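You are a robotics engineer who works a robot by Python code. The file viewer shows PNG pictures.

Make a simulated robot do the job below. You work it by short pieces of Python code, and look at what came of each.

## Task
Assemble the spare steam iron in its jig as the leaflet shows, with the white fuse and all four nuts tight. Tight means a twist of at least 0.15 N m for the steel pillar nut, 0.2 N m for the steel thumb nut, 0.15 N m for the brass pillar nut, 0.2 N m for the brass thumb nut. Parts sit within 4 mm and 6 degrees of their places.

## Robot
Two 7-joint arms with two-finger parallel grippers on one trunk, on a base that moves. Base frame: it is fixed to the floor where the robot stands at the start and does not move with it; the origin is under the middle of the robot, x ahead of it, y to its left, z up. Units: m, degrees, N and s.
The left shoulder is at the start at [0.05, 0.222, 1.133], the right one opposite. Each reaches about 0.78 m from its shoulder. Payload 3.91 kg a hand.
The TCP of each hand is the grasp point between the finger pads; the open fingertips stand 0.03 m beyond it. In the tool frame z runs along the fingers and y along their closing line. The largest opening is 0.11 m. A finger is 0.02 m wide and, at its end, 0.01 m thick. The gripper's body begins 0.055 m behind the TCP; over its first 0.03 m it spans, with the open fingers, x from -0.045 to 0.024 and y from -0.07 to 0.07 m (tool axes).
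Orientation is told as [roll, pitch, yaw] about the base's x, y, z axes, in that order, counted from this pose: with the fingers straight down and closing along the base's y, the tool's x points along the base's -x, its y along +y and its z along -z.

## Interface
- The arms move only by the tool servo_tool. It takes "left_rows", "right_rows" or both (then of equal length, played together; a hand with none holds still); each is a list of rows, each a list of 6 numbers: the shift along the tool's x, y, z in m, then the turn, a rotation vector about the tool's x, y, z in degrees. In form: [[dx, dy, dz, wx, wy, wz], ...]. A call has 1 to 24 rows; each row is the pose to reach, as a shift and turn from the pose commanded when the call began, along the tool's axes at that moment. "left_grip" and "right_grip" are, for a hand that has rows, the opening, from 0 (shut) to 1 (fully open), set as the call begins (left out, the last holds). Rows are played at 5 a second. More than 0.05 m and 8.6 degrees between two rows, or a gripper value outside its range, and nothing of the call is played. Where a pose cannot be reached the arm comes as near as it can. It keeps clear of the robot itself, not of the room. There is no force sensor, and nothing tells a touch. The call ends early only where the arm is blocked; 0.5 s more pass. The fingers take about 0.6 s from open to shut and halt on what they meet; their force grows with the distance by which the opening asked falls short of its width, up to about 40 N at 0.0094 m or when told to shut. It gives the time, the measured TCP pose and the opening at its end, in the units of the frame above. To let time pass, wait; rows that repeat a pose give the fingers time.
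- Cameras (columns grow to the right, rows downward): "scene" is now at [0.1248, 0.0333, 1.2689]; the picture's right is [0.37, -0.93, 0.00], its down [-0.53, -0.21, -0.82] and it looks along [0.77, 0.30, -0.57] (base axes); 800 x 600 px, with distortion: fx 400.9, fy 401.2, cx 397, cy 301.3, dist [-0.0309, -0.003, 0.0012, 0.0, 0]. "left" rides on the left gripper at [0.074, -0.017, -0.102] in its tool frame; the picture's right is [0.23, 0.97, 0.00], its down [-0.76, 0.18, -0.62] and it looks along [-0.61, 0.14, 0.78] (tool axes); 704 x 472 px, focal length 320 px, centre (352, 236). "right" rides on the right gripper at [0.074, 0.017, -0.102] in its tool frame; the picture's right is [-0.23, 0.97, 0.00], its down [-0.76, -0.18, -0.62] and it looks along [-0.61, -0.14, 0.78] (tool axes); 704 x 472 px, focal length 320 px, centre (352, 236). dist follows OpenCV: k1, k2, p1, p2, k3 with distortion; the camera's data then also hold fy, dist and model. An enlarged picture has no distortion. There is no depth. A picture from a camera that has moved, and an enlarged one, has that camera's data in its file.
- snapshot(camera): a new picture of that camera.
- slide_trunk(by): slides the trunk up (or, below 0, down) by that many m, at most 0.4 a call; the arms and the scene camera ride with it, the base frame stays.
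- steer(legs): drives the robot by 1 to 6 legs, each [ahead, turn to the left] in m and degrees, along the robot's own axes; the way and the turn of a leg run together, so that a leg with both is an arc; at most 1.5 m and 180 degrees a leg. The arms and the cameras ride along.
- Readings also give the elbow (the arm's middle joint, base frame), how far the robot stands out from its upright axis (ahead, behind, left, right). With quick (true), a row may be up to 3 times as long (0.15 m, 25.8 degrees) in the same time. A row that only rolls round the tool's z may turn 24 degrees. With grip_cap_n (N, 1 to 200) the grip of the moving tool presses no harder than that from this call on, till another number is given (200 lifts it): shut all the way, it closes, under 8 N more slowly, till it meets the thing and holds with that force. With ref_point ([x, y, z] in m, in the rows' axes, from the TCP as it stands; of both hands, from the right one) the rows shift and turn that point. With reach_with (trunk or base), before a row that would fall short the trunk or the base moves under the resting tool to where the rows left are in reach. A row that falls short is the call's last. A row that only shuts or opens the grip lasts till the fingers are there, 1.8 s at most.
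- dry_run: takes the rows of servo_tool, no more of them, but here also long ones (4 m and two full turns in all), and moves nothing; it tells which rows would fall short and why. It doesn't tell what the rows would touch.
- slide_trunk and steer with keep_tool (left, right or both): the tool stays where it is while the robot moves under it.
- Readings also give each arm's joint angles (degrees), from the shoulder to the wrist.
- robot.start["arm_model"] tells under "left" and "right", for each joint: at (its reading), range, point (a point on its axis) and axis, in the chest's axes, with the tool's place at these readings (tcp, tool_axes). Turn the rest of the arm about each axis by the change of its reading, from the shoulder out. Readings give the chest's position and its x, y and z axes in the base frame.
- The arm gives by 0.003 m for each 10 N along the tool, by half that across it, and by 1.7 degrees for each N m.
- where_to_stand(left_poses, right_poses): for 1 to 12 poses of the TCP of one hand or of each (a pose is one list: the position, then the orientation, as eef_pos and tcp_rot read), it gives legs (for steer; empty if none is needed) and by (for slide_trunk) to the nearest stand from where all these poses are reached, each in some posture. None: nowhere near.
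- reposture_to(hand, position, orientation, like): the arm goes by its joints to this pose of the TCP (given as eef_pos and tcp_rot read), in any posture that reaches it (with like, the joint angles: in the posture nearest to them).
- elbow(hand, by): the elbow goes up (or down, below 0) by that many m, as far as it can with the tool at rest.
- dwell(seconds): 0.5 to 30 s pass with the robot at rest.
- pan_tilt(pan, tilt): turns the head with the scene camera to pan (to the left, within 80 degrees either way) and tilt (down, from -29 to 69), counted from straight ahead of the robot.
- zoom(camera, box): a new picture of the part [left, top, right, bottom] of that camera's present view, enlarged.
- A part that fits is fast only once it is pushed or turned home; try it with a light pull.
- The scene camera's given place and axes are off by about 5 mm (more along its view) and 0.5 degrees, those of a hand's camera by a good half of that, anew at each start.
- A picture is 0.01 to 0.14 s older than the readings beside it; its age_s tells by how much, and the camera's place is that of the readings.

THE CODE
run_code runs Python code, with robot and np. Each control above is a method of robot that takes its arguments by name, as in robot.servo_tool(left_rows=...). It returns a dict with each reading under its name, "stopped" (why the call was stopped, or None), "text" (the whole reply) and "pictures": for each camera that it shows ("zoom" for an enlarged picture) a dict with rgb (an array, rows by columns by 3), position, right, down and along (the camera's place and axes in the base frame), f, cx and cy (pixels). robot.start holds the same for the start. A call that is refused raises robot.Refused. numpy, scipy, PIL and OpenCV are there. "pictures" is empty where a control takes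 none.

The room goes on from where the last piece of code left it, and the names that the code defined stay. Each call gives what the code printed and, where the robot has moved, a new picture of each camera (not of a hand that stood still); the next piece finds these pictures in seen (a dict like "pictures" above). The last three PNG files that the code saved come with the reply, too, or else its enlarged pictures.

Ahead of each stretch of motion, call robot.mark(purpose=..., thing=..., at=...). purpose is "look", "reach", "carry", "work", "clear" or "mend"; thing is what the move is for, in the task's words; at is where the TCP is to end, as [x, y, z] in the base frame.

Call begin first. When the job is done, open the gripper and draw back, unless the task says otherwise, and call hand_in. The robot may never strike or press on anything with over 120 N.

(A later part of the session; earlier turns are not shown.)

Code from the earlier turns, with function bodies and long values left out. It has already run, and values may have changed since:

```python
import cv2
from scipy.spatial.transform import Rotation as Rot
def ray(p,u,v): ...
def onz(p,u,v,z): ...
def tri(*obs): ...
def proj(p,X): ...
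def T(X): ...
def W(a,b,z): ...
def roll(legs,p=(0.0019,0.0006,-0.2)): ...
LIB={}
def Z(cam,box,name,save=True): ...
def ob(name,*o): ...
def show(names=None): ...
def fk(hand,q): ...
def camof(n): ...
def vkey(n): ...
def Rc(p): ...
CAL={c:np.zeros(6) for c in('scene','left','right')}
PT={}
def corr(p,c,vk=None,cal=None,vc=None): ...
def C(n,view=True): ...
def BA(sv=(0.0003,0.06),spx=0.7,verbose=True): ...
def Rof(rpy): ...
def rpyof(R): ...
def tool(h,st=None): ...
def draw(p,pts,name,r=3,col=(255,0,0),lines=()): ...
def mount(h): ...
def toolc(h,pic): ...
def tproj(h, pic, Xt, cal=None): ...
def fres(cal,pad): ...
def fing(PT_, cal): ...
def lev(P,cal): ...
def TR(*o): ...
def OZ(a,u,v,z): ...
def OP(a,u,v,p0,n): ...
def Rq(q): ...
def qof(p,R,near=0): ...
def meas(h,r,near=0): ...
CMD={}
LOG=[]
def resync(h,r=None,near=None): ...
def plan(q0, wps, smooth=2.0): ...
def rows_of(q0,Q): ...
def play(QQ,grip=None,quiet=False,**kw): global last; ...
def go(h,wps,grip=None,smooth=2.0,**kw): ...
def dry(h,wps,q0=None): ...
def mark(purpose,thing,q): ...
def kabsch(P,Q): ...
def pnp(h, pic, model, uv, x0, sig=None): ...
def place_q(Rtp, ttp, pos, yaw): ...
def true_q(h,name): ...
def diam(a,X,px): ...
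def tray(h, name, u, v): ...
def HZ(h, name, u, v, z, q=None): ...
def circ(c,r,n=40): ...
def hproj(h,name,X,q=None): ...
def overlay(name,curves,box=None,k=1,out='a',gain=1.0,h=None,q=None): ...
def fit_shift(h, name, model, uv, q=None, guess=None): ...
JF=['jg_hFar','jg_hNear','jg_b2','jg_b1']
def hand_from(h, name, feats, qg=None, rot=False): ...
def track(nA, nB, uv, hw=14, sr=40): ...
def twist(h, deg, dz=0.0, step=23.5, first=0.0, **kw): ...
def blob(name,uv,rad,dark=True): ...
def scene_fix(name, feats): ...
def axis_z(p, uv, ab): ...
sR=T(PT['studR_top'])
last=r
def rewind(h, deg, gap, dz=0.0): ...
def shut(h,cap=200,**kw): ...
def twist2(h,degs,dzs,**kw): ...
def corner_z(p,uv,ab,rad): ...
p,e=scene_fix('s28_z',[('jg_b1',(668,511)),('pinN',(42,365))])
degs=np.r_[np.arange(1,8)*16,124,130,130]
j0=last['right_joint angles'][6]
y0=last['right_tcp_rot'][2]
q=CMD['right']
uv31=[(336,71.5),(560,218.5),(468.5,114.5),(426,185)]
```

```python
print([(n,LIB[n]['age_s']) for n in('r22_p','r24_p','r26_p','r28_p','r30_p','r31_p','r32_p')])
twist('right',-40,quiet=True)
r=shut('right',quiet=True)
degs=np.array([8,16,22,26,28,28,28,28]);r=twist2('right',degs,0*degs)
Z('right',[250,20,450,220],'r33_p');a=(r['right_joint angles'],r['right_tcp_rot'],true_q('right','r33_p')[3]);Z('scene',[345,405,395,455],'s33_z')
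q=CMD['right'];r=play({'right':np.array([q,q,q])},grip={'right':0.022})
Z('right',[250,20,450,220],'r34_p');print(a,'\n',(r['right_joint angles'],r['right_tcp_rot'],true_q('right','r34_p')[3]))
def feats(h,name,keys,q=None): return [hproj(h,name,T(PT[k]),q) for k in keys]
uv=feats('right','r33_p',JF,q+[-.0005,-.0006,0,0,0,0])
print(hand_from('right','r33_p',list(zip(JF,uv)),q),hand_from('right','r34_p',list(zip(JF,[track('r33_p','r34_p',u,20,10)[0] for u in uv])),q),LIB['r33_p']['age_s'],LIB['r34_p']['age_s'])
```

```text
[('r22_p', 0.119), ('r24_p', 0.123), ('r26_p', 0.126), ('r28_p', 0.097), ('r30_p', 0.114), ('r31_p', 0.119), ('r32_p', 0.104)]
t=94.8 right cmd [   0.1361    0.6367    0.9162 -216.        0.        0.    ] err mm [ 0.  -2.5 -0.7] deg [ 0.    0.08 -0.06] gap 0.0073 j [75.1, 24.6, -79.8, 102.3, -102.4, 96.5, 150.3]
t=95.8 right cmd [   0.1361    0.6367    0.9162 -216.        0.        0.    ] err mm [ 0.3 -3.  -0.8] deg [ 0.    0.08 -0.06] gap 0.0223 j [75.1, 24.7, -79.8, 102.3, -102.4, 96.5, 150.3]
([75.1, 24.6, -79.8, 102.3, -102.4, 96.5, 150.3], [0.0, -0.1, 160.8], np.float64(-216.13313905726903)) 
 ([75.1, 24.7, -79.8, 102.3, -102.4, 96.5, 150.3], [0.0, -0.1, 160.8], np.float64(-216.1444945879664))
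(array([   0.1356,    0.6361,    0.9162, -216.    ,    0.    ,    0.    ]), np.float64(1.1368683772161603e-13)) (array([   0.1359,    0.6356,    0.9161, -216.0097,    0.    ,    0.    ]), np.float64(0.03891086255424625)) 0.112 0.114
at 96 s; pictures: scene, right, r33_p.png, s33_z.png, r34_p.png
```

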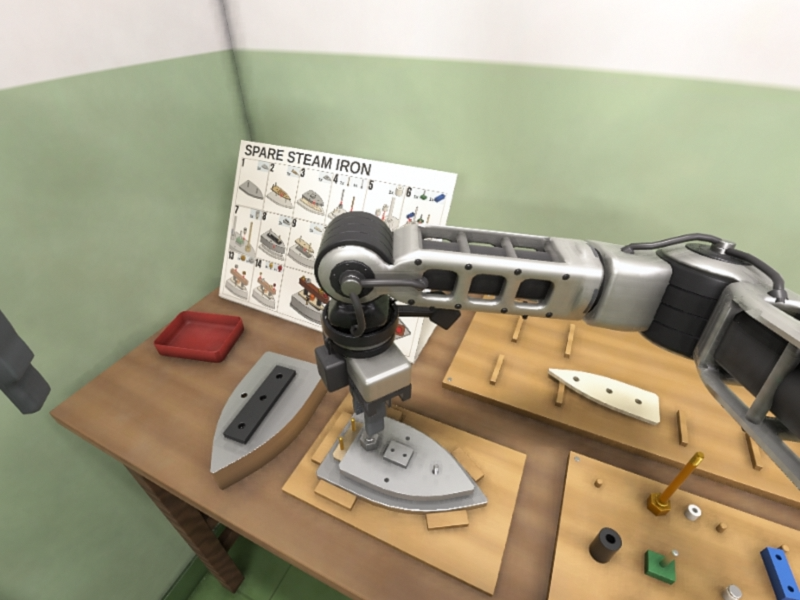

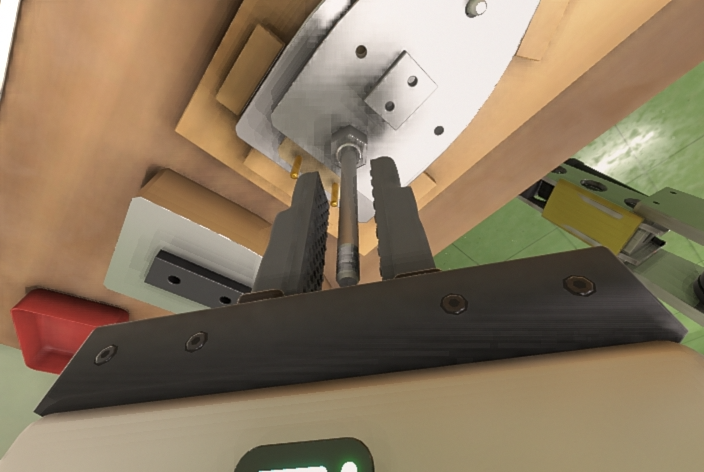

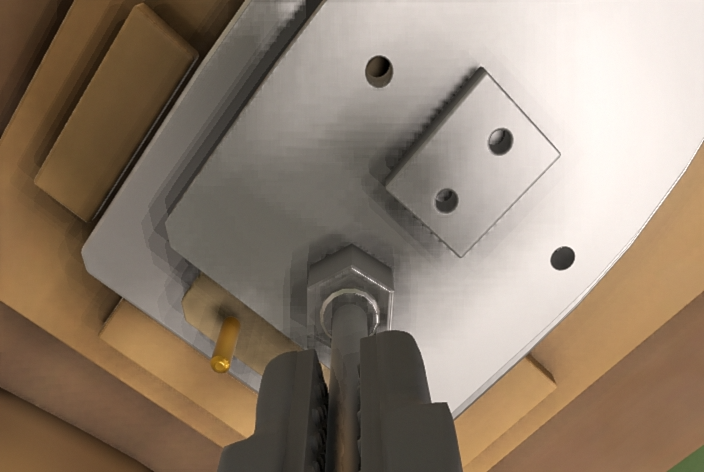

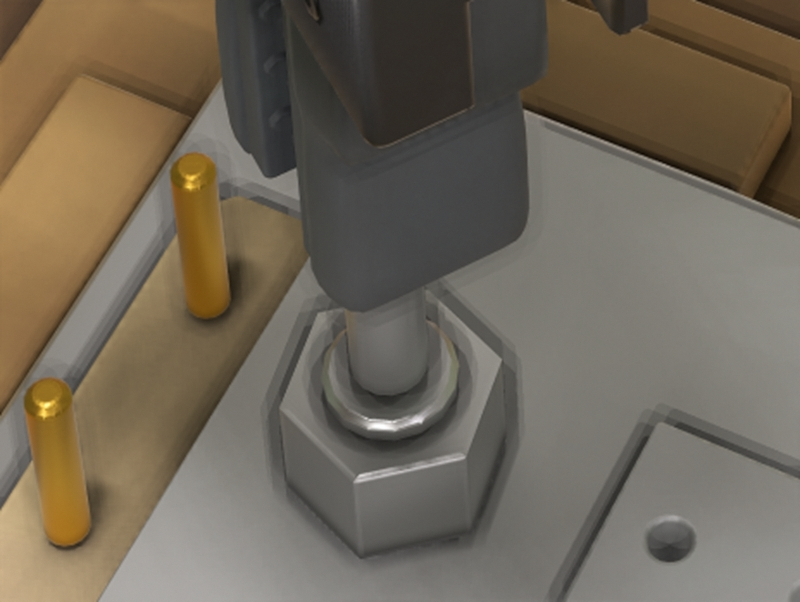

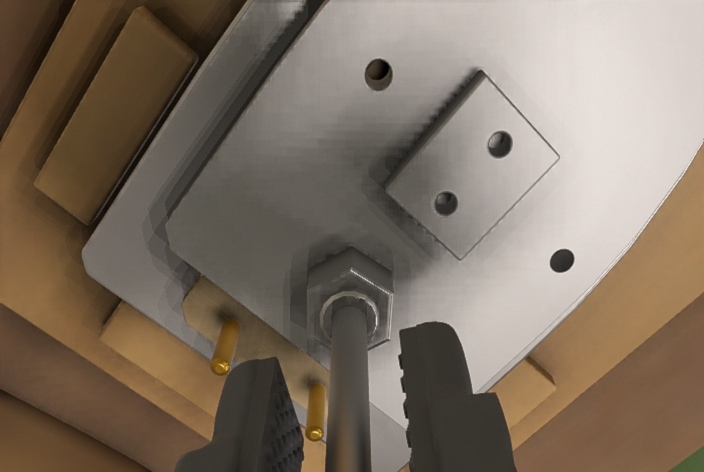

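```python
for t,h,q_,m in LOG[-22:]: print(t,q_[2:4].round(4),(m[0]-q_)[3].round(2))
q30=np.array([0.1355,0.6362,0.9163,-98,0,0])
overlay('r30_p',[[T(PT[k])] for k in JF+['pinN']],None,2,q=q30)
```

```text
57.3 [   0.9212 -228.    ] 0.2
60.5 [ 0.9204 92.    ] -0.1
61.1 [ 0.9204 92.    ] -0.1
64.8 [   0.9178 -195.    ] -0.2
65.3 [   0.9178 -195.    ] 0.1
68.4 [ 0.9188 92.    ] 0.2
68.9 [ 0.9188 92.    ] 0.2
73.0 [   0.9178 -228.    ] -0.2
74.4 [   0.9178 -228.    ] -0.2
77.5 [ 0.9178 92.    ] 0.0
78.1 [ 0.9178 92.    ] 0.0
81.8 [   0.9171 -228.    ] -0.3
82.5 [   0.9171 -228.    ] 0.1
85.7 [ 0.9171 92.    ] 0.0
86.3 [ 0.9171 92.    ] 0.0
88.9 [  0.9166 -98.    ] -0.2
91.0 [   0.9162 -228.    ] 0.2
91.7 [   0.9162 -228.    ] 0.2
92.5 [   0.9162 -188.    ] 0.1
93.1 [   0.9162 -188.    ] 0.2
94.8 [   0.9162 -216.    ] 0.0
95.8 [   0.9162 -216.    ] 0.0
at 96 s; pictures: a.png
```

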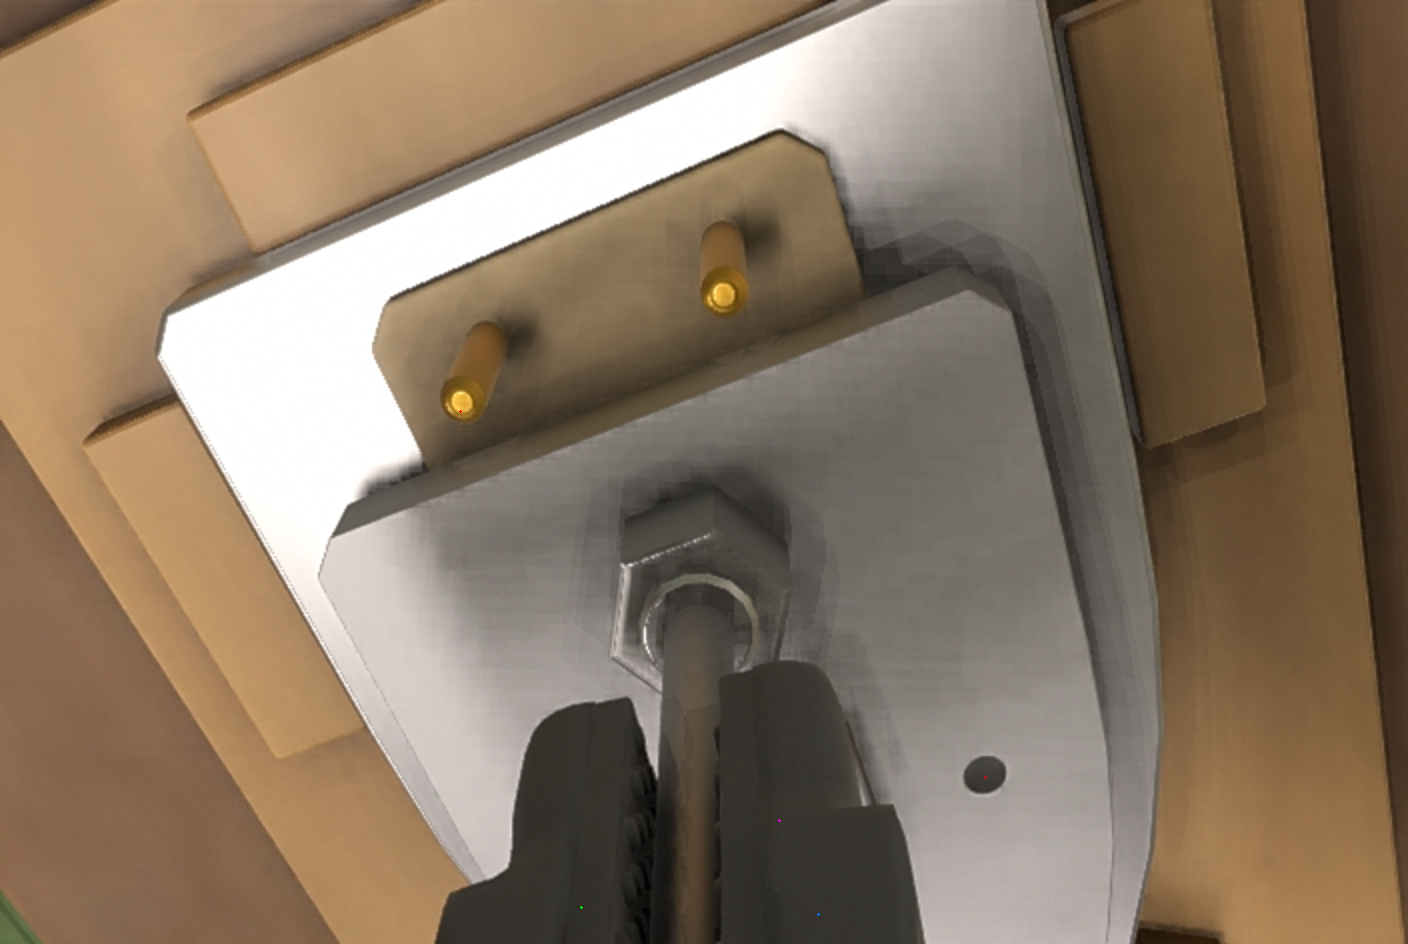

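```python
p,e=scene_fix('s33_z',[('jg_b1',(670,538)),('pinN',(48,393))])
v1=T(onz(p,356,478,0.8505));v2=T(onz(p,467,456,0.8505));m=(v1+v2)/2-sR;print(v1,v2,np.degrees(np.arctan2(m[1],m[0])),np.degrees(np.arctan2(*(v2-v1)[[1,0]]))-90)
q=CMD['right']
hv=[HZ('right','r34_p',u,v,0.8509) for u,v in[(350,266),(391,293),(308,290)]];print(hv,[np.degrees(np.arctan2(*(a-b)[[1,0]]))%60 for a,b in((hv[0],hv[1]),(hv[0],hv[2]))])
print(HZ('right','r34_p',350,317,0.8525))
```

```text
[0.1242 0.6343 0.8505] [0.131  0.6253 0.8505] -141.48764047479528 -142.63737094207286
[array([0.1433, 0.6281, 0.8509]), array([0.1321, 0.6267, 0.8509]), array([0.1469, 0.6387, 0.8509])] [np.float64(7.204258300475975), np.float64(11.111906637736922)]
[0.1359 0.6368 0.8525]
at 96 s; pictures: none, as the robot has not moved
```

```python
def hexpose(ab,zplate,psi,h,lean=25.):
    d=np.array([np.cos(np.radians(psi)),np.sin(np.radians(psi))]);q=np.array([0,0,0,psi,lean*d[0],lean*d[1]])
    tip=np.array([*(np.array(ab)-0.0014*d*lean/25),zplate+h]);q[:3]=tip-Rq(q)@[0,0,0.03];return q
axS=np.array([0.1359,0.6367]);zP=0.8362
psi=-114
wp=[(hexpose(axS,zP,psi,0.040),0.02),(hexpose(axS,zP,psi,0.0058),0.01)]
q=CMD['right'].copy();q[3]=psi;dry('right',wp,q0=q)
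mark('work','steel pillar nut',wp[1][0])
twist('right',CMD['right'][3]-psi,grip={'right':0.028},quiet=True)
Q=plan(CMD['right'],wp);r=play({'right':np.vstack([Q,Q[-1:]])})
Z('right',[250,60,450,260],'r35_p');Z('scene',[335,395,415,475],'s35_z')
```

```text
9 rows; every row is in reach
t=99.5 right cmd [   0.1313    0.6264    0.8692 -114.      -10.1684  -22.8386] err mm [-0.  -1.3 -0.9] deg [-0.   -0.04 -0.09] gap 0.0277 j [69.6, 36.2, -90.3, 121.2, -132.3, 75.2, 61.3]
at 100 s; pictures: scene, right, r35_p.png, s35_z.png
```

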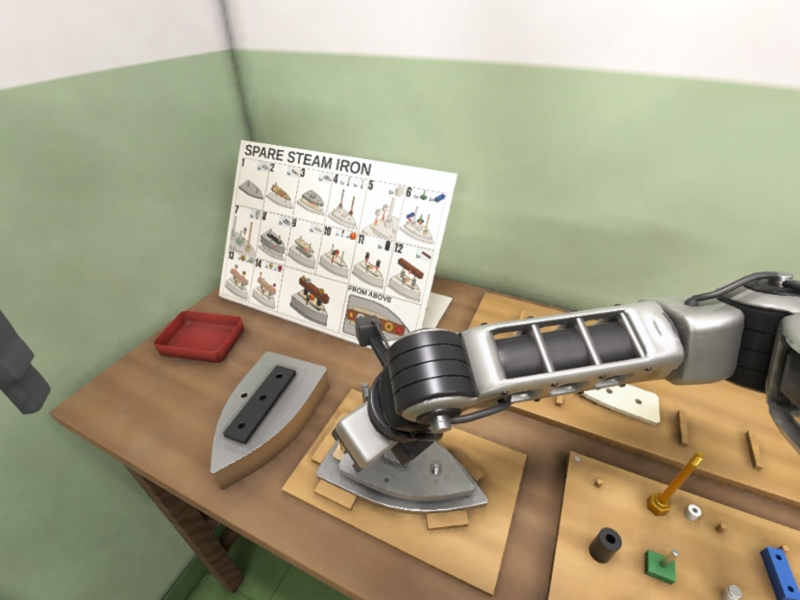

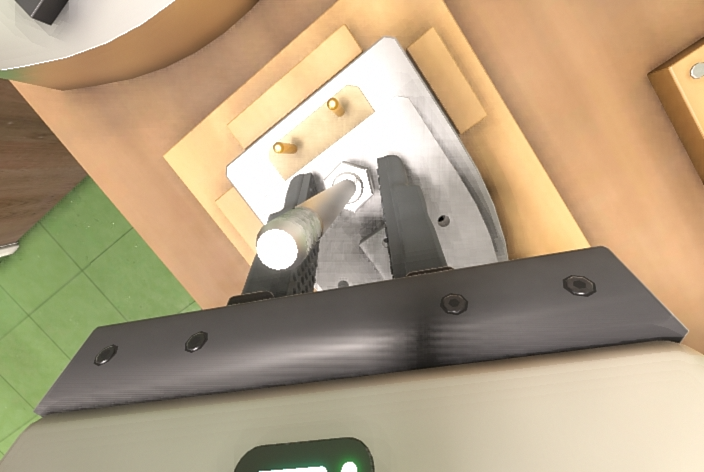

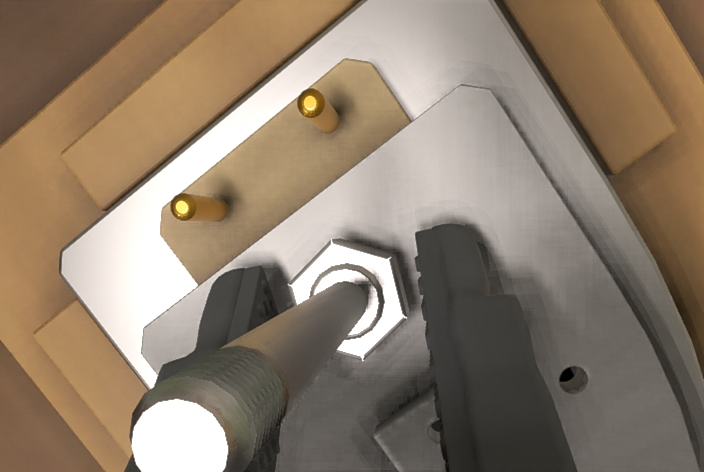

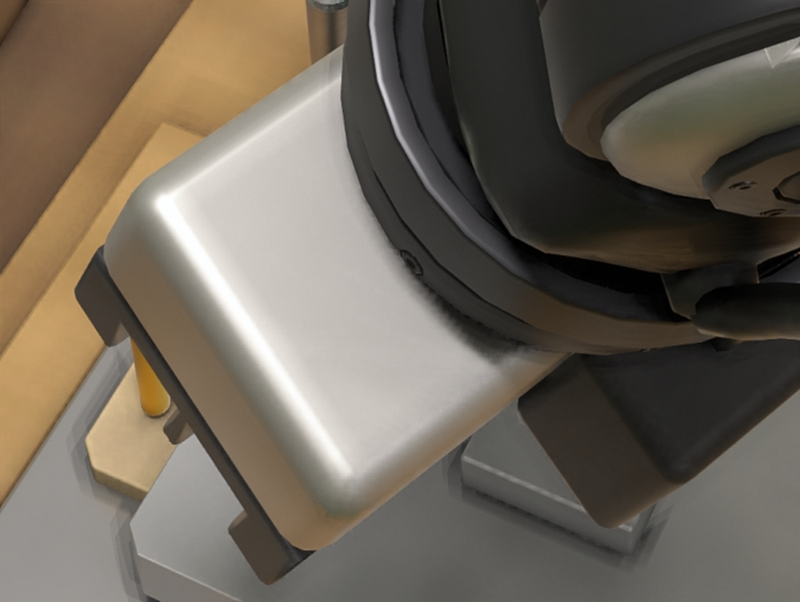

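```python
def hexang(name,uvs,z):
    P=np.array([HZ('right',name,u,v,z) for u,v in uvs]);return P,[round(float((np.degrees(np.arctan2(*(P[i+1]-P[i])[[1,0]]))-90+30)%60-30),2) for i in range(len(P)-1)]
P,a=hexang('r35_p',[(290,286),(334,239),(392,257),(407,317),(362,360)],0.8512);print(a,(P[0]+P[3])/2,(P[1]+P[4])/2)
def dyaw(h,nA,nB,mask,z=0.815,q=None):
    # how far the hand turned between two pictures, from the background (degrees, + is anticlockwise)
    a=cv2.cvtColor(LIB[nA]['rgb'],cv2.COLOR_RGB2GRAY);b=cv2.cvtColor(LIB[nB]['rgb'],cv2.COLOR_RGB2GRAY)
    p0=cv2.goodFeaturesToTrack(a,200,0.02,8,mask=mask);p1,st,_=cv2.calcOpticalFlowPyrLK(a,b,p0,None,winSize=(21,21),maxLevel=3)
    A=np.array([HZ(h,nA,*u,z,q)[:2] for u in p0[st==1]]);B=np.array([HZ(h,nB,*u,z,q)[:2] for u in p1[st==1]])
    M,inl=cv2.estimateAffinePartial2D(B*1000,A*1000,ransacReprojThreshold=0.25)
    return np.degrees(np.arctan2(M[1,0],M[0,0])),int(inl.sum()),len(A)
Z('right',[100,0,600,240],'f0',save=False);mk=np.zeros(LIB['f0']['rgb'].shape[:2],'uint8');mk[:]=255;mk[200:,190:480]=0;mk[300:]=0
q=CMD['right']
r=play({'right':np.array([q]*5)},grip={'right':0},grip_cap_n=22)
Z('right',[100,0,600,240],'f1');Z('right',[250,60,450,260],'r36_p')
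print(dyaw('right','f0','f1',mk))
```

```text
[-20.03, -22.45, -20.83, -21.33] [0.1368 0.6369 0.8512] [0.1369 0.637  0.8512]
t=101.1 right cmd [   0.1313    0.6264    0.8692 -114.      -10.1684  -22.8386] err mm [ 0.3 -1.5 -1. ] deg [ 0.18 -0.06 -0.09] gap 0.02 j [69.6, 36.3, -90.4, 121.2, -132.3, 75.1, 61.1]
(np.float64(0.15344484365107275), 32, 71)
at 101 s; pictures: scene, right, f1.png, r36_p.png
```

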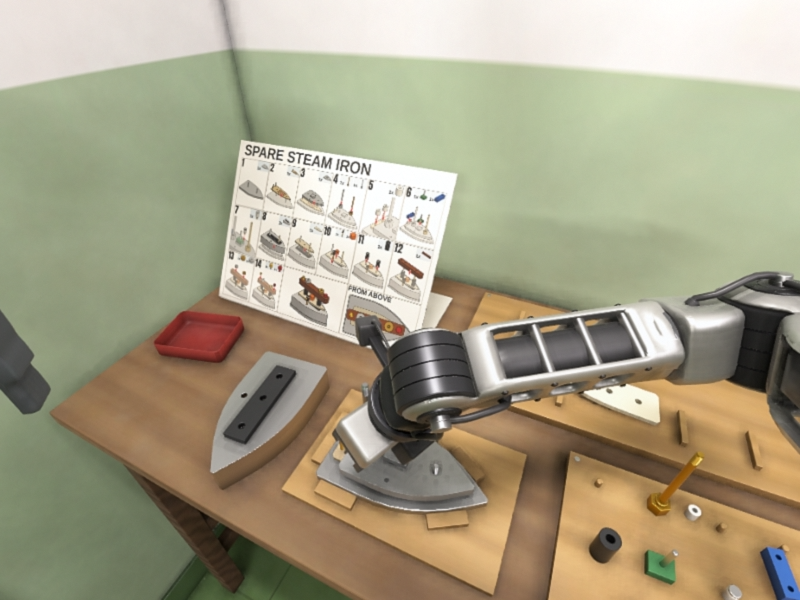

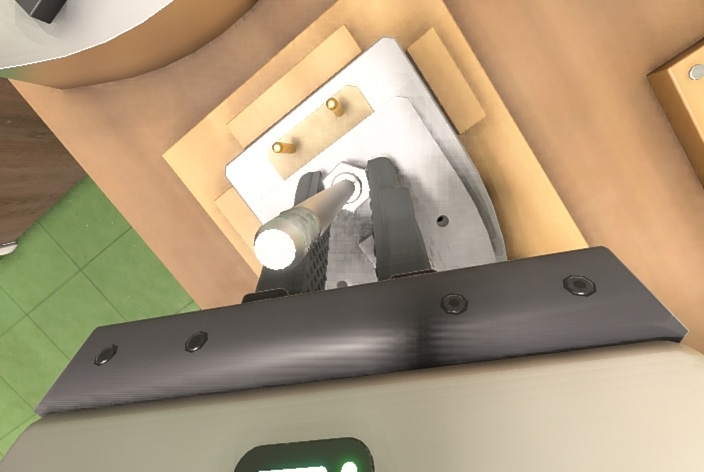

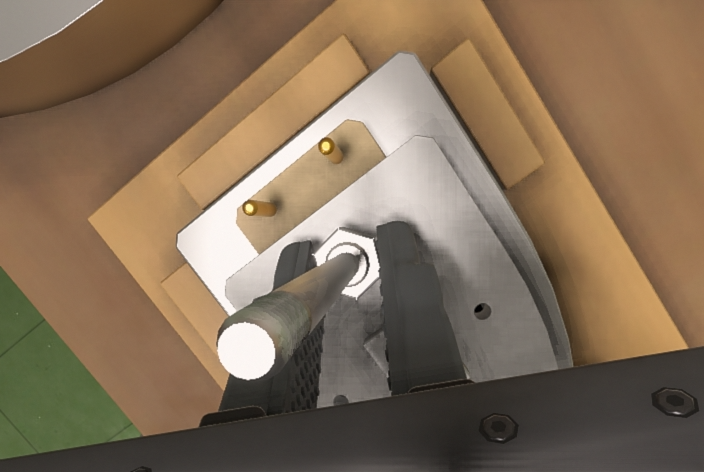

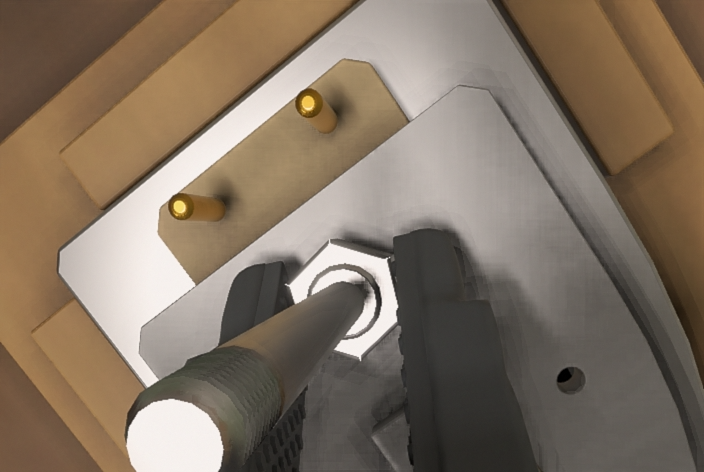

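```python
def turn_about(q,ab,deg):
    c,s=np.cos(np.radians(-deg)),np.sin(np.radians(-deg));M=np.array([[c,-s],[s,c]]);q=q.copy();q[:2]=ab+M@(q[:2]-ab);q[3]-=deg;q[4:]=M@q[4:];return q
axS=np.array([0.1368,0.6369]);q0=CMD['right'].copy()
r=play({'right':np.array([turn_about(q0,axS,d) for d in(1.3,2.7,4,4,4,4)])},grip_cap_n=32)
Z('right',[100,0,600,240],'f2',save=False);Z('right',[250,60,450,260],'r37_p')
print(dyaw('right','f0','f2',mk,q=q0))
```

```text
t=102.4 right cmd [   0.1306    0.6268    0.8692 -118.      -11.7368  -22.0737] err mm [ 0.2 -1.5 -1. ] deg [ 0.28 -0.02 -0.1 ] gap 0.0195 j [70.3, 35.1, -91.0, 121.4, -133.1, 77.2, 66.2]
(np.float64(-3.5588778105282155), 17, 73)
at 102 s; pictures: scene, right, r37_p.png
```

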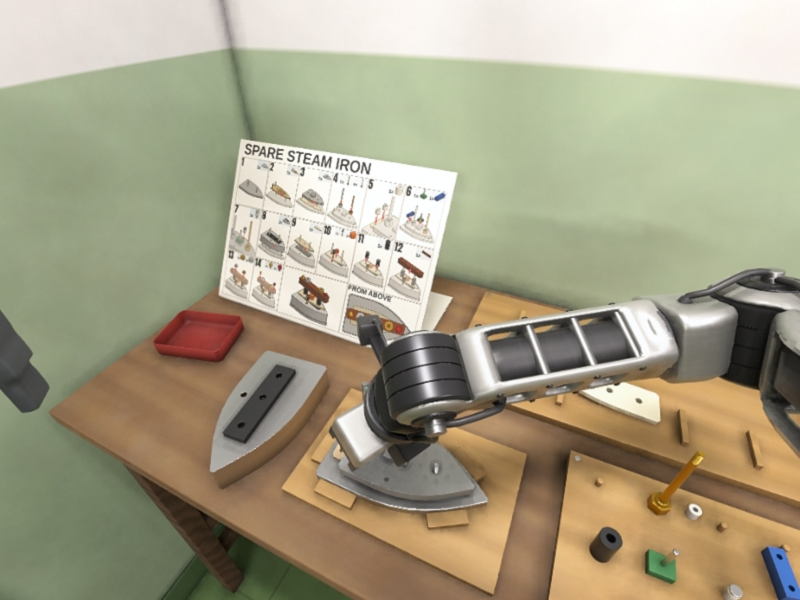

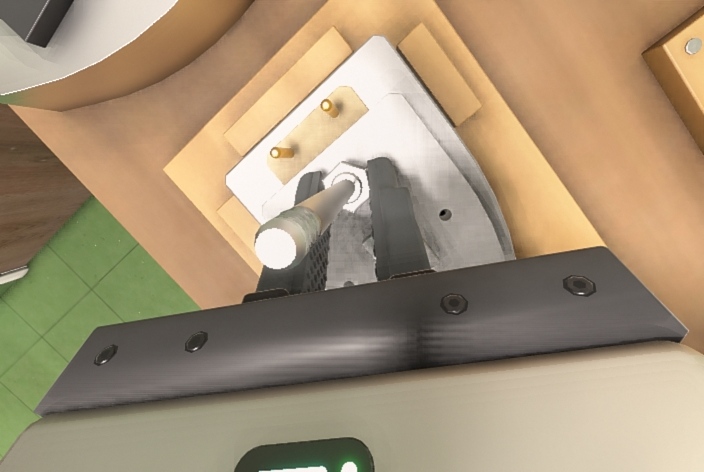

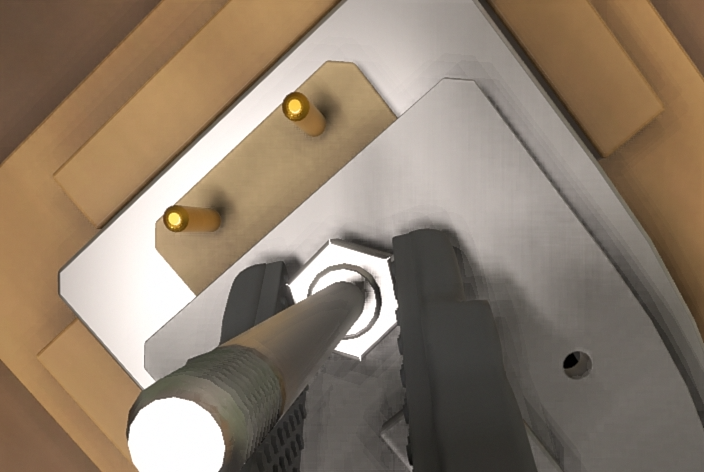

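```python
r=play({'right':np.array([turn_about(q0,axS,d) for d in(6,8,10,12,12,12,12)])},grip_cap_n=200)
Z('right',[100,0,600,240],'f3');Z('right',[250,60,450,260],'r38_p')
print(track('r36_p','r37_p',(332,241),10,8),track('r36_p','r38_p',(332,241),10,8),track('r36_p','r38_p',(359,357),10,8))
```

```text
t=103.9 right cmd [   0.1292    0.6278    0.8692 -126.      -14.6946  -20.2254] err mm [-0.2 -2.1 -1. ] deg [ 0.46 -0.05 -0.09] gap 0.0194 j [69.3, 32.8, -90.2, 121.0, -135.0, 82.2, 74.5]
(array([332.1225, 240.9166]), 0.9915905594825745) (array([332.0427, 240.9224]), 0.9913944602012634) (array([358.8224, 357.2095]), 0.9818508625030518)
at 104 s; pictures: scene, right, f3.png, r38_p.png
```

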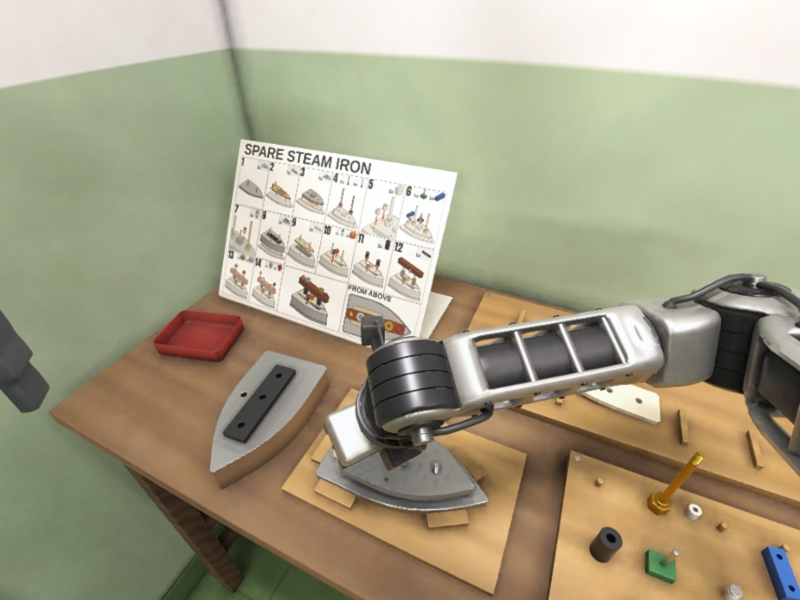

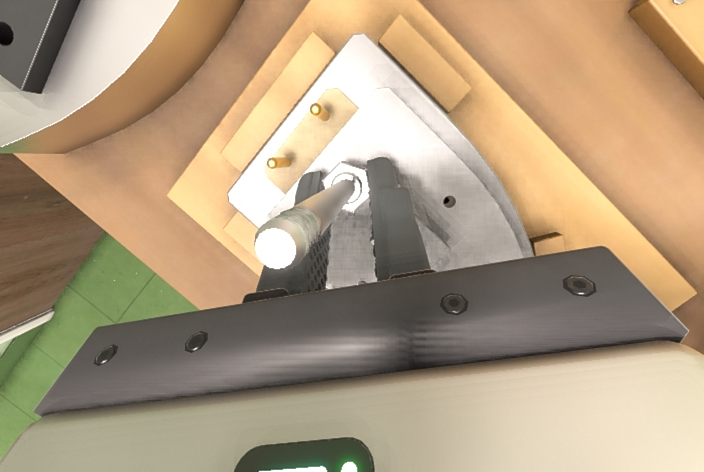

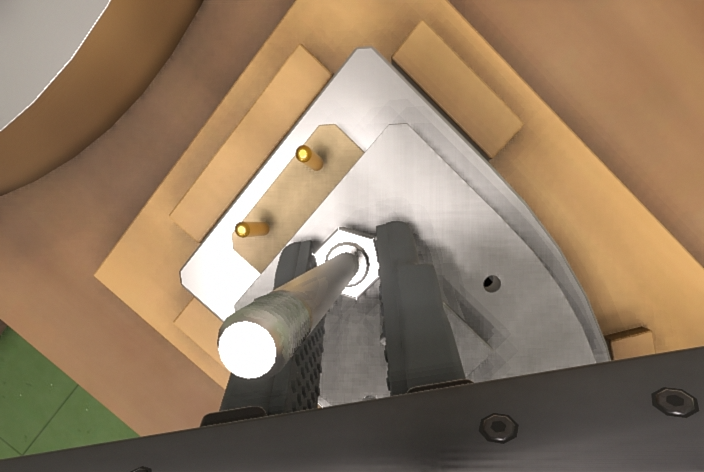

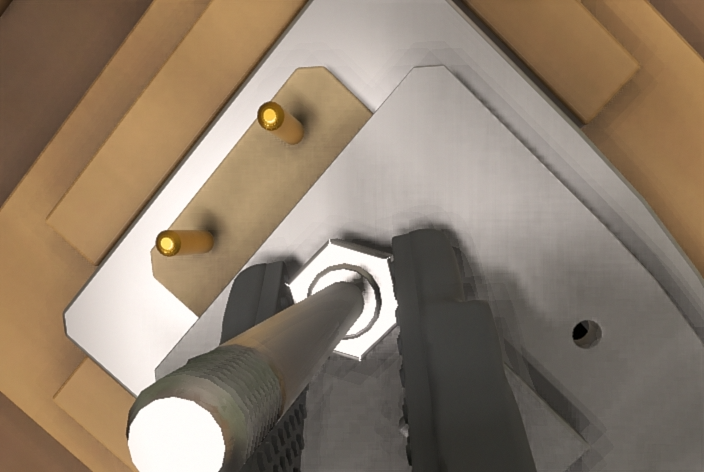

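```python
r=play({'right':np.array([turn_about(q0,axS,d) for d in(13,14,14,14,14)])})
Z('right',[100,0,600,240],'f3',save=False);Z('right',[250,60,450,260],'r38_p',save=False)
q=CMD['right'];r=play({'right':np.array([q]*3)},grip={'right':0.0245})
Z('right',[100,0,600,240],'f4');Z('right',[250,60,450,260],'r39_p')
print(dyaw('right','f3','f4',mk))
```

```text
t=105.0 right cmd [   0.1289    0.628     0.8692 -128.      -15.3915  -19.7003] err mm [-0.2 -2.  -1. ] deg [ 0.26 -0.06  0.05] gap 0.0194 j [69.0, 32.1, -90.0, 120.9, -135.4, 83.6, 76.7]
t=106.0 right cmd [   0.1289    0.628     0.8692 -128.      -15.3915  -19.7003] err mm [-0.2 -2.  -1. ] deg [ 0.26 -0.06  0.05] gap 0.0243 j [69.0, 32.1, -90.0, 120.8, -135.5, 83.6, 76.8]
(np.float64(-0.054598607663749445), 58, 77)
at 106 s; pictures: scene, right, f4.png, r39_p.png
```

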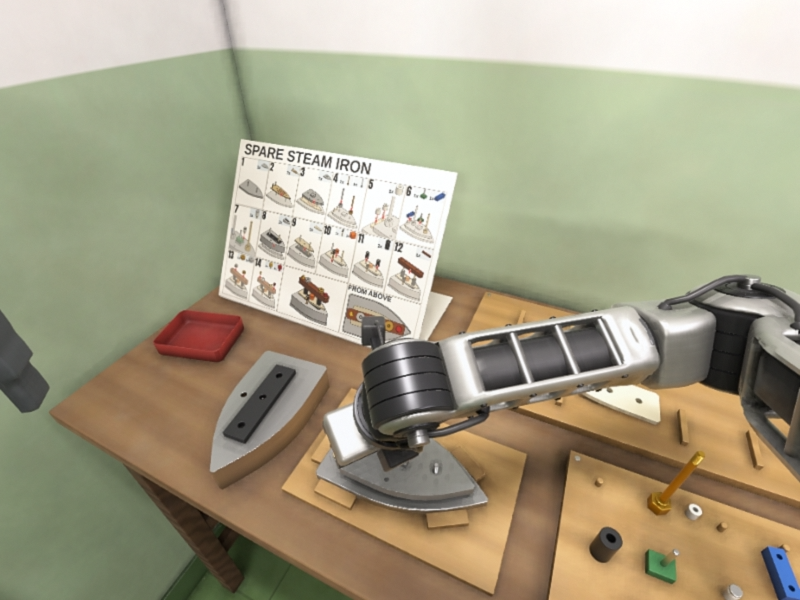

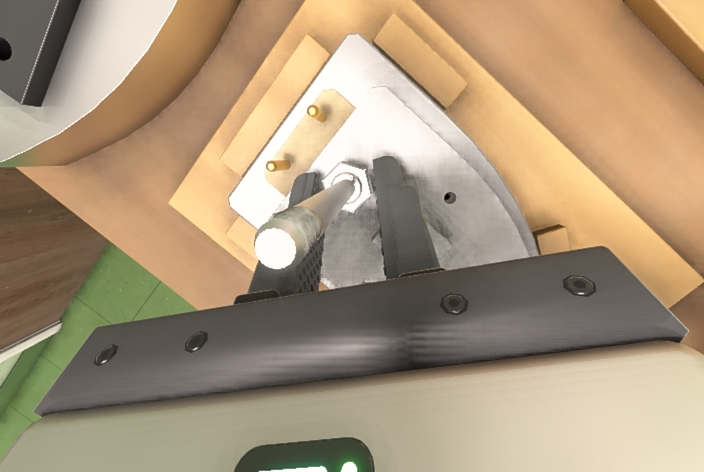

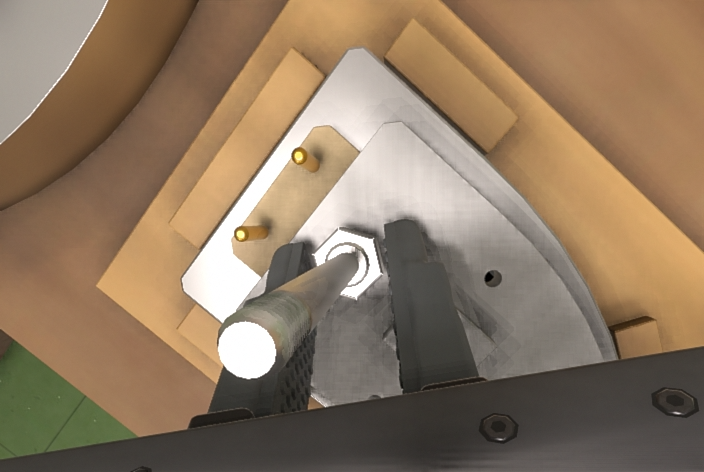

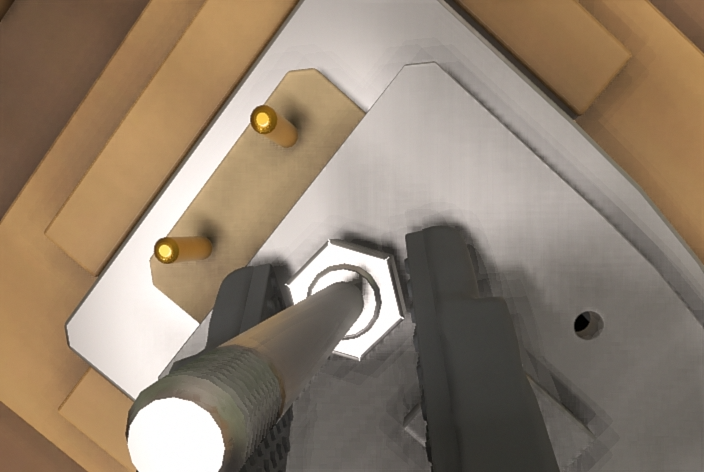

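```python
def ortho(h,name,q,c,z,half=0.07,res=0.0002):
    # top view of the plane z around c from a hand picture
    n=int(2*half/res);g=(np.arange(n)-n/2)*res;Aa,Bb=np.meshgrid(c[0]-g,c[1]-g,indexing='ij')
    X=np.stack([Aa,Bb,0*Aa+z],-1).reshape(-1,3);pm,Rm=mount(h);d=CAL[h];p=LIB[name]
    cc=((X-q[:3])@Rq(q)-pm)@Rm-d[:3];cc=cc@Rot.from_rotvec(d[3:]).as_matrix()
    u=(p['cx']+p['f']*cc[:,0]/cc[:,2]).reshape(n,n).astype('float32');v=(p['cy']+p['f']*cc[:,1]/cc[:,2]).reshape(n,n).astype('float32')
    return cv2.remap(p['rgb'],u,v,cv2.INTER_CUBIC)
qs={'f0':q0,'f1':q0,'f2':turn_about(q0,axS,4),'f3':turn_about(q0,axS,14),'f4':turn_about(q0,axS,14)}
pts0=[((89,218),0.8065),((177,245),0.8205),((416,56),0.8205),((543,162),0.8125),((344,35),0.8125),((179,175),0.8125),((326,146),0.849),((250,208),0.849),((482,311),0.8365),((470,41),0.8125)]
def patchfit(nm):
    out=[]
    for uv,z in pts0:
        X=HZ('right','f0',*uv,z,q0);a=ortho('right','f0',q0,X,z,0.006,0.00015);b=ortho('right',nm,qs[nm],X,z,0.009,0.00015)
        m=cv2.matchTemplate(cv2.cvtColor(b,cv2.COLOR_RGB2GRAY).astype('float32'),cv2.cvtColor(a,cv2.COLOR_RGB2GRAY).astype('float32'),cv2.TM_CCOEFF_NORMED)
        j,i=np.unravel_index(m.argmax(),m.shape);f=lambda l,c,r:(l-r)/(2*(l-2*c+r));o=(m.shape[0]-1)/2
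        out.append([*X[:2],*(X[:2]-0.00015*np.array([j+f(*m[j-1:j+2,i])-o,i+f(*m[j,i-1:i+2])-o]))])
    out=np.array(out);A=out[:,:2]-out[:,:2].mean(0);B=out[:,2:]-out[:,2:].mean(0)
    ang=np.arctan2((B[:,0]*A[:,1]-B[:,1]*A[:,0]).sum(),(A*B).sum());c,s=np.cos(ang),np.sin(ang)
    return np.degrees(ang),np.abs(B@np.array([[c,s],[-s,c]])-A).max()*1000,(out[:,:2]-out[:,2:]).mean(0)*1000
for nm in('f1','f2','f3','f4'): print(nm,'lag',patchfit(nm))
```

```text
f1 lag (np.float64(0.18692353448575433), np.float64(0.12404782934806458), array([ 0.266 , -0.2297]))
f2 lag (np.float64(0.20449430571174057), np.float64(0.19687580070419652), array([ 0.295 , -0.2837]))
f3 lag (np.float64(0.29721508804901015), np.float64(1.9832741680185646), array([ 0.4167, -0.3956]))
f4 lag (np.float64(0.2196931128382643), np.float64(1.9720476879223348), array([ 0.531 , -0.4208]))
at 106 s; pictures: none, as the robot has not moved
```

```python
P,a=hexang('r39_p',[(287,286),(331,239),(389,257),(404,317),(359,360)],0.8512);print(a,np.linalg.norm(P[0]-P[3]),np.linalg.norm(P[1]-P[4]),(P[0]+P[3])/2,(P[1]+P[4])/2)
axS=(P[0]+P[3]+P[1]+P[4])[:2]/4
psi=np.mean([(x+60 if x<0 else x) for x in a])-90;print(psi)
q=CMD['right'];ps=np.linspace(q[3],psi,10)[1:];hs=[0.014,0.016,0.016,0.016,0.016,0.016,0.014,0.009,0.0058]
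Q=np.array([q+[0,0,0.007,0,0,0]]+[hexpose(axS,zP,p_,h_) for p_,h_ in zip(ps,hs)]);Q=np.vstack([Q,Q[-1:],Q[-1:]])
play({'right':Q[:1]},quiet=True)
r=play({'right':Q[1:]},grip={'right':0.029})
Z('right',[100,0,600,240],'g0',save=False);q0=CMD['right'].copy()
r=play({'right':np.array([q0]*5)},grip={'right':0},grip_cap_n=18)
Z('right',[100,0,600,240],'g1');Z('right',[290,120,410,240],'r40_p')
```

```text
[25.93, 23.55, 25.12, 24.64] 0.022435466018251877 0.022751958308737535 [0.1365 0.6373 0.8512] [0.1366 0.6374 0.8512]
-65.19
t=108.9 right cmd [  0.1413   0.6271   0.8692 -65.19    10.4903 -22.6926] err mm [-0.3 -0.9  1.2] deg [-0.01 -0.05  0.09] gap 0.0293 j [76.0, 41.7, -93.2, 111.5, -101.8, 57.6, -6.0]
t=110.7 right cmd [  0.1413   0.6271   0.8692 -65.19    10.4903 -22.6926] err mm [-1.4 -1.   0.3] deg [0.01 0.05 0.13] gap 0.0199 j [76.0, 41.7, -93.2, 111.5, -101.7, 57.6, -6.1]
at 111 s; pictures: scene, right, g1.png, r40_p.png
```

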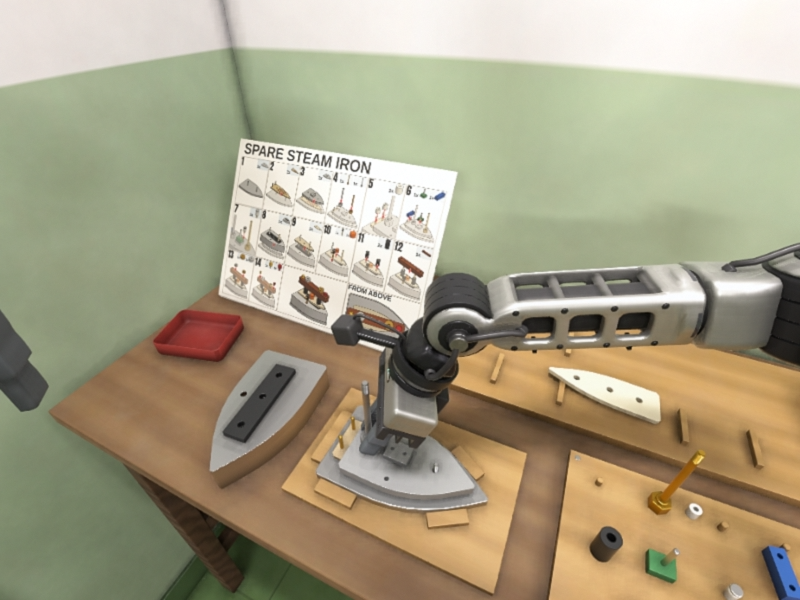

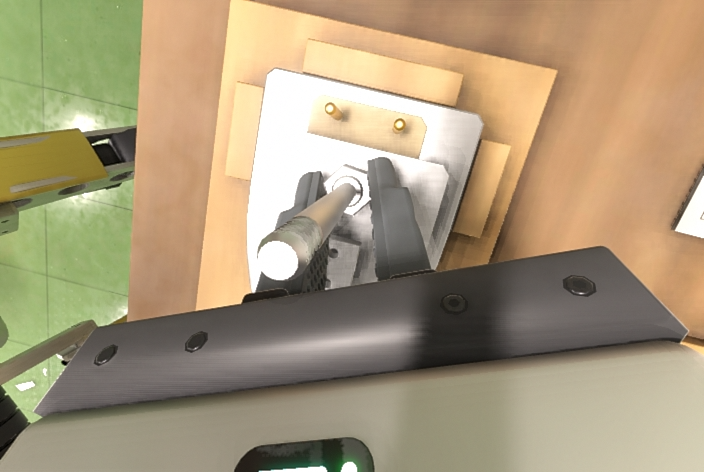

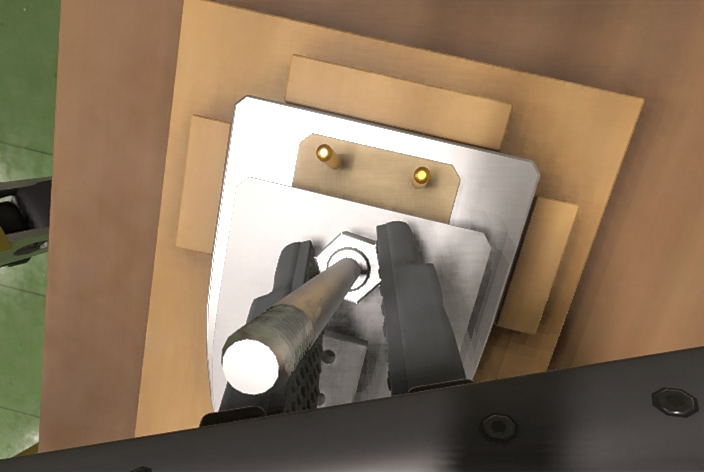

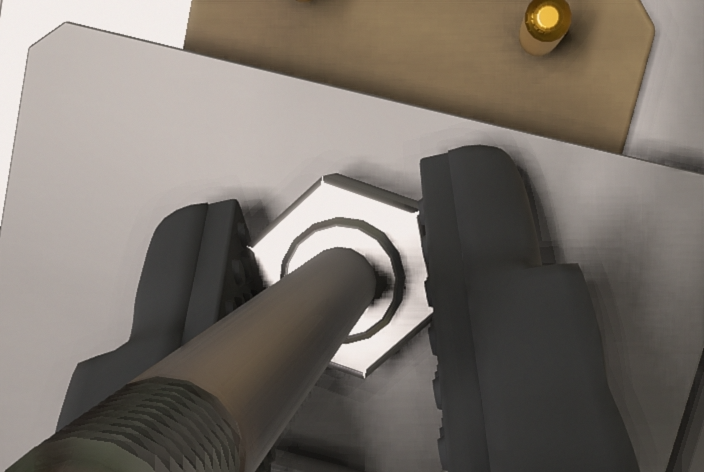

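```python
r=play({'right':np.array([turn_about(q0,axS,d) for d in(3,7,11,15,18,20,20,20)])})
Z('right',[100,0,600,240],'g2');Z('right',[290,120,410,240],'r41_p')
print(track('r40_p','r41_p',(324,178),12,40),track('r40_p','r41_p',(364,374),12,40))
```

```text
t=112.4 right cmd [  0.1375   0.6261   0.8692 -85.19     2.0963 -24.912 ] err mm [ 0.5 -0.4  0. ] deg [ 0.57  0.17 -0.19] gap 0.0199 j [73.9, 41.6, -92.4, 117.4, -116.6, 60.6, 23.4]
(array([318.3413, 179.7084]), 0.9397256970405579) (array([369.7046, 372.5545]), 0.9675910472869873)
at 112 s; pictures: scene, right, g2.png, r41_p.png
```

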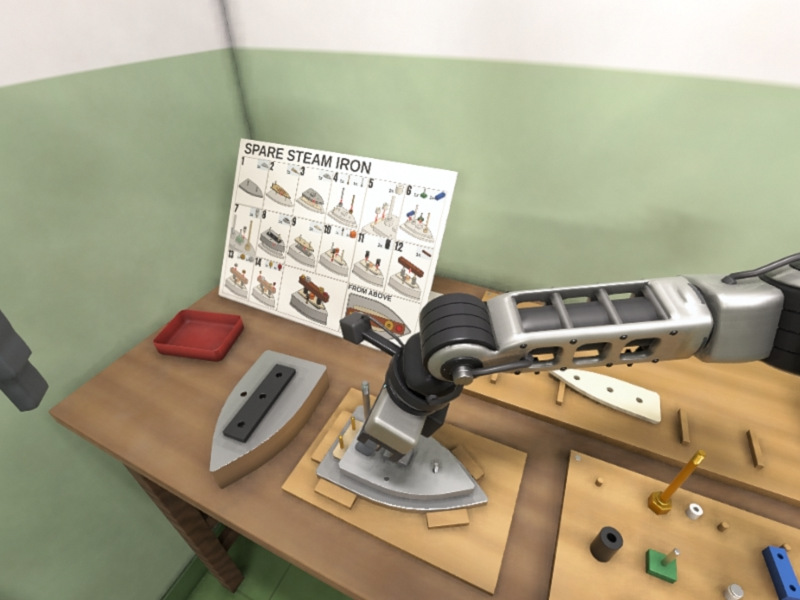

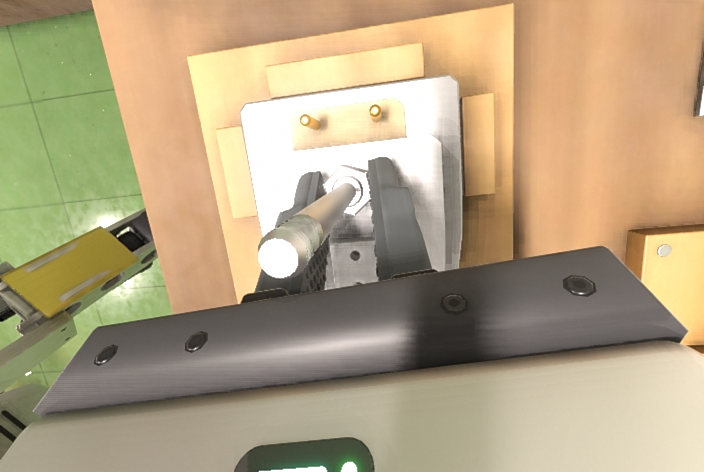

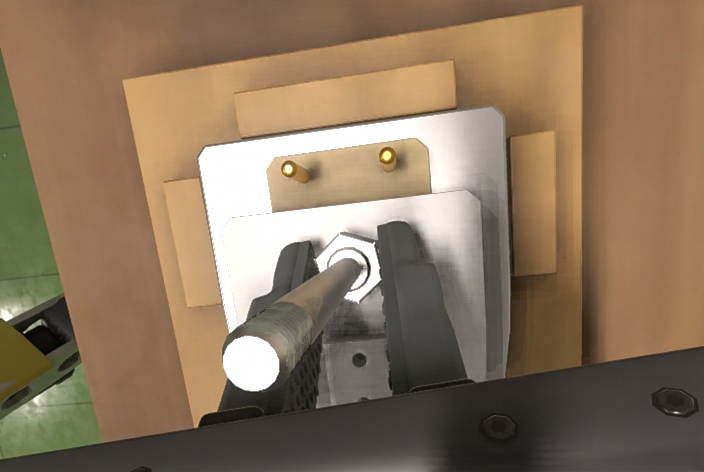

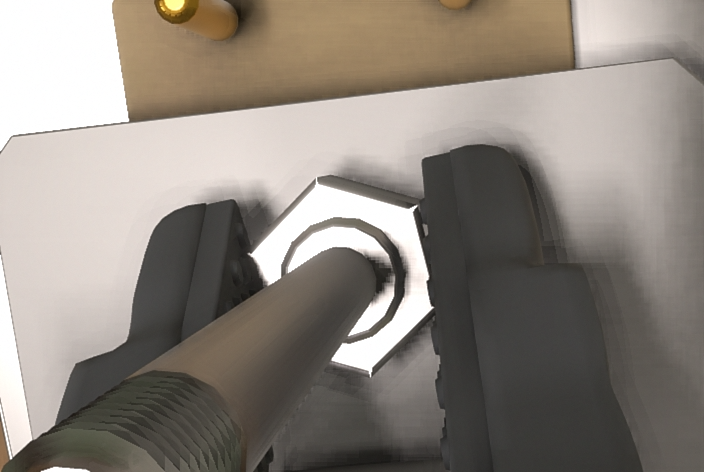

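```python
q=CMD['right'];r=play({'right':np.array([q]*3)},grip={'right':0.029})
Z('right',[100,0,600,240],'g3',save=False)
print('spring-back',dyaw('right','g2','g3',mk),'closing',dyaw('right','g0','g1',mk,q=q0))
```

```text
t=113.4 right cmd [  0.1375   0.6261   0.8692 -85.19     2.0963 -24.912 ] err mm [-0.7 -1.6 -0.2] deg [-0.13 -0.13 -0.31] gap 0.0291 j [73.9, 41.8, -92.4, 117.7, -117.0, 60.8, 24.1]
spring-back (np.float64(-0.7510427492810557), 34, 70) closing (np.float64(0.08473535203932439), 44, 96)
at 113 s; pictures: scene, right, 258_zoom.png
```

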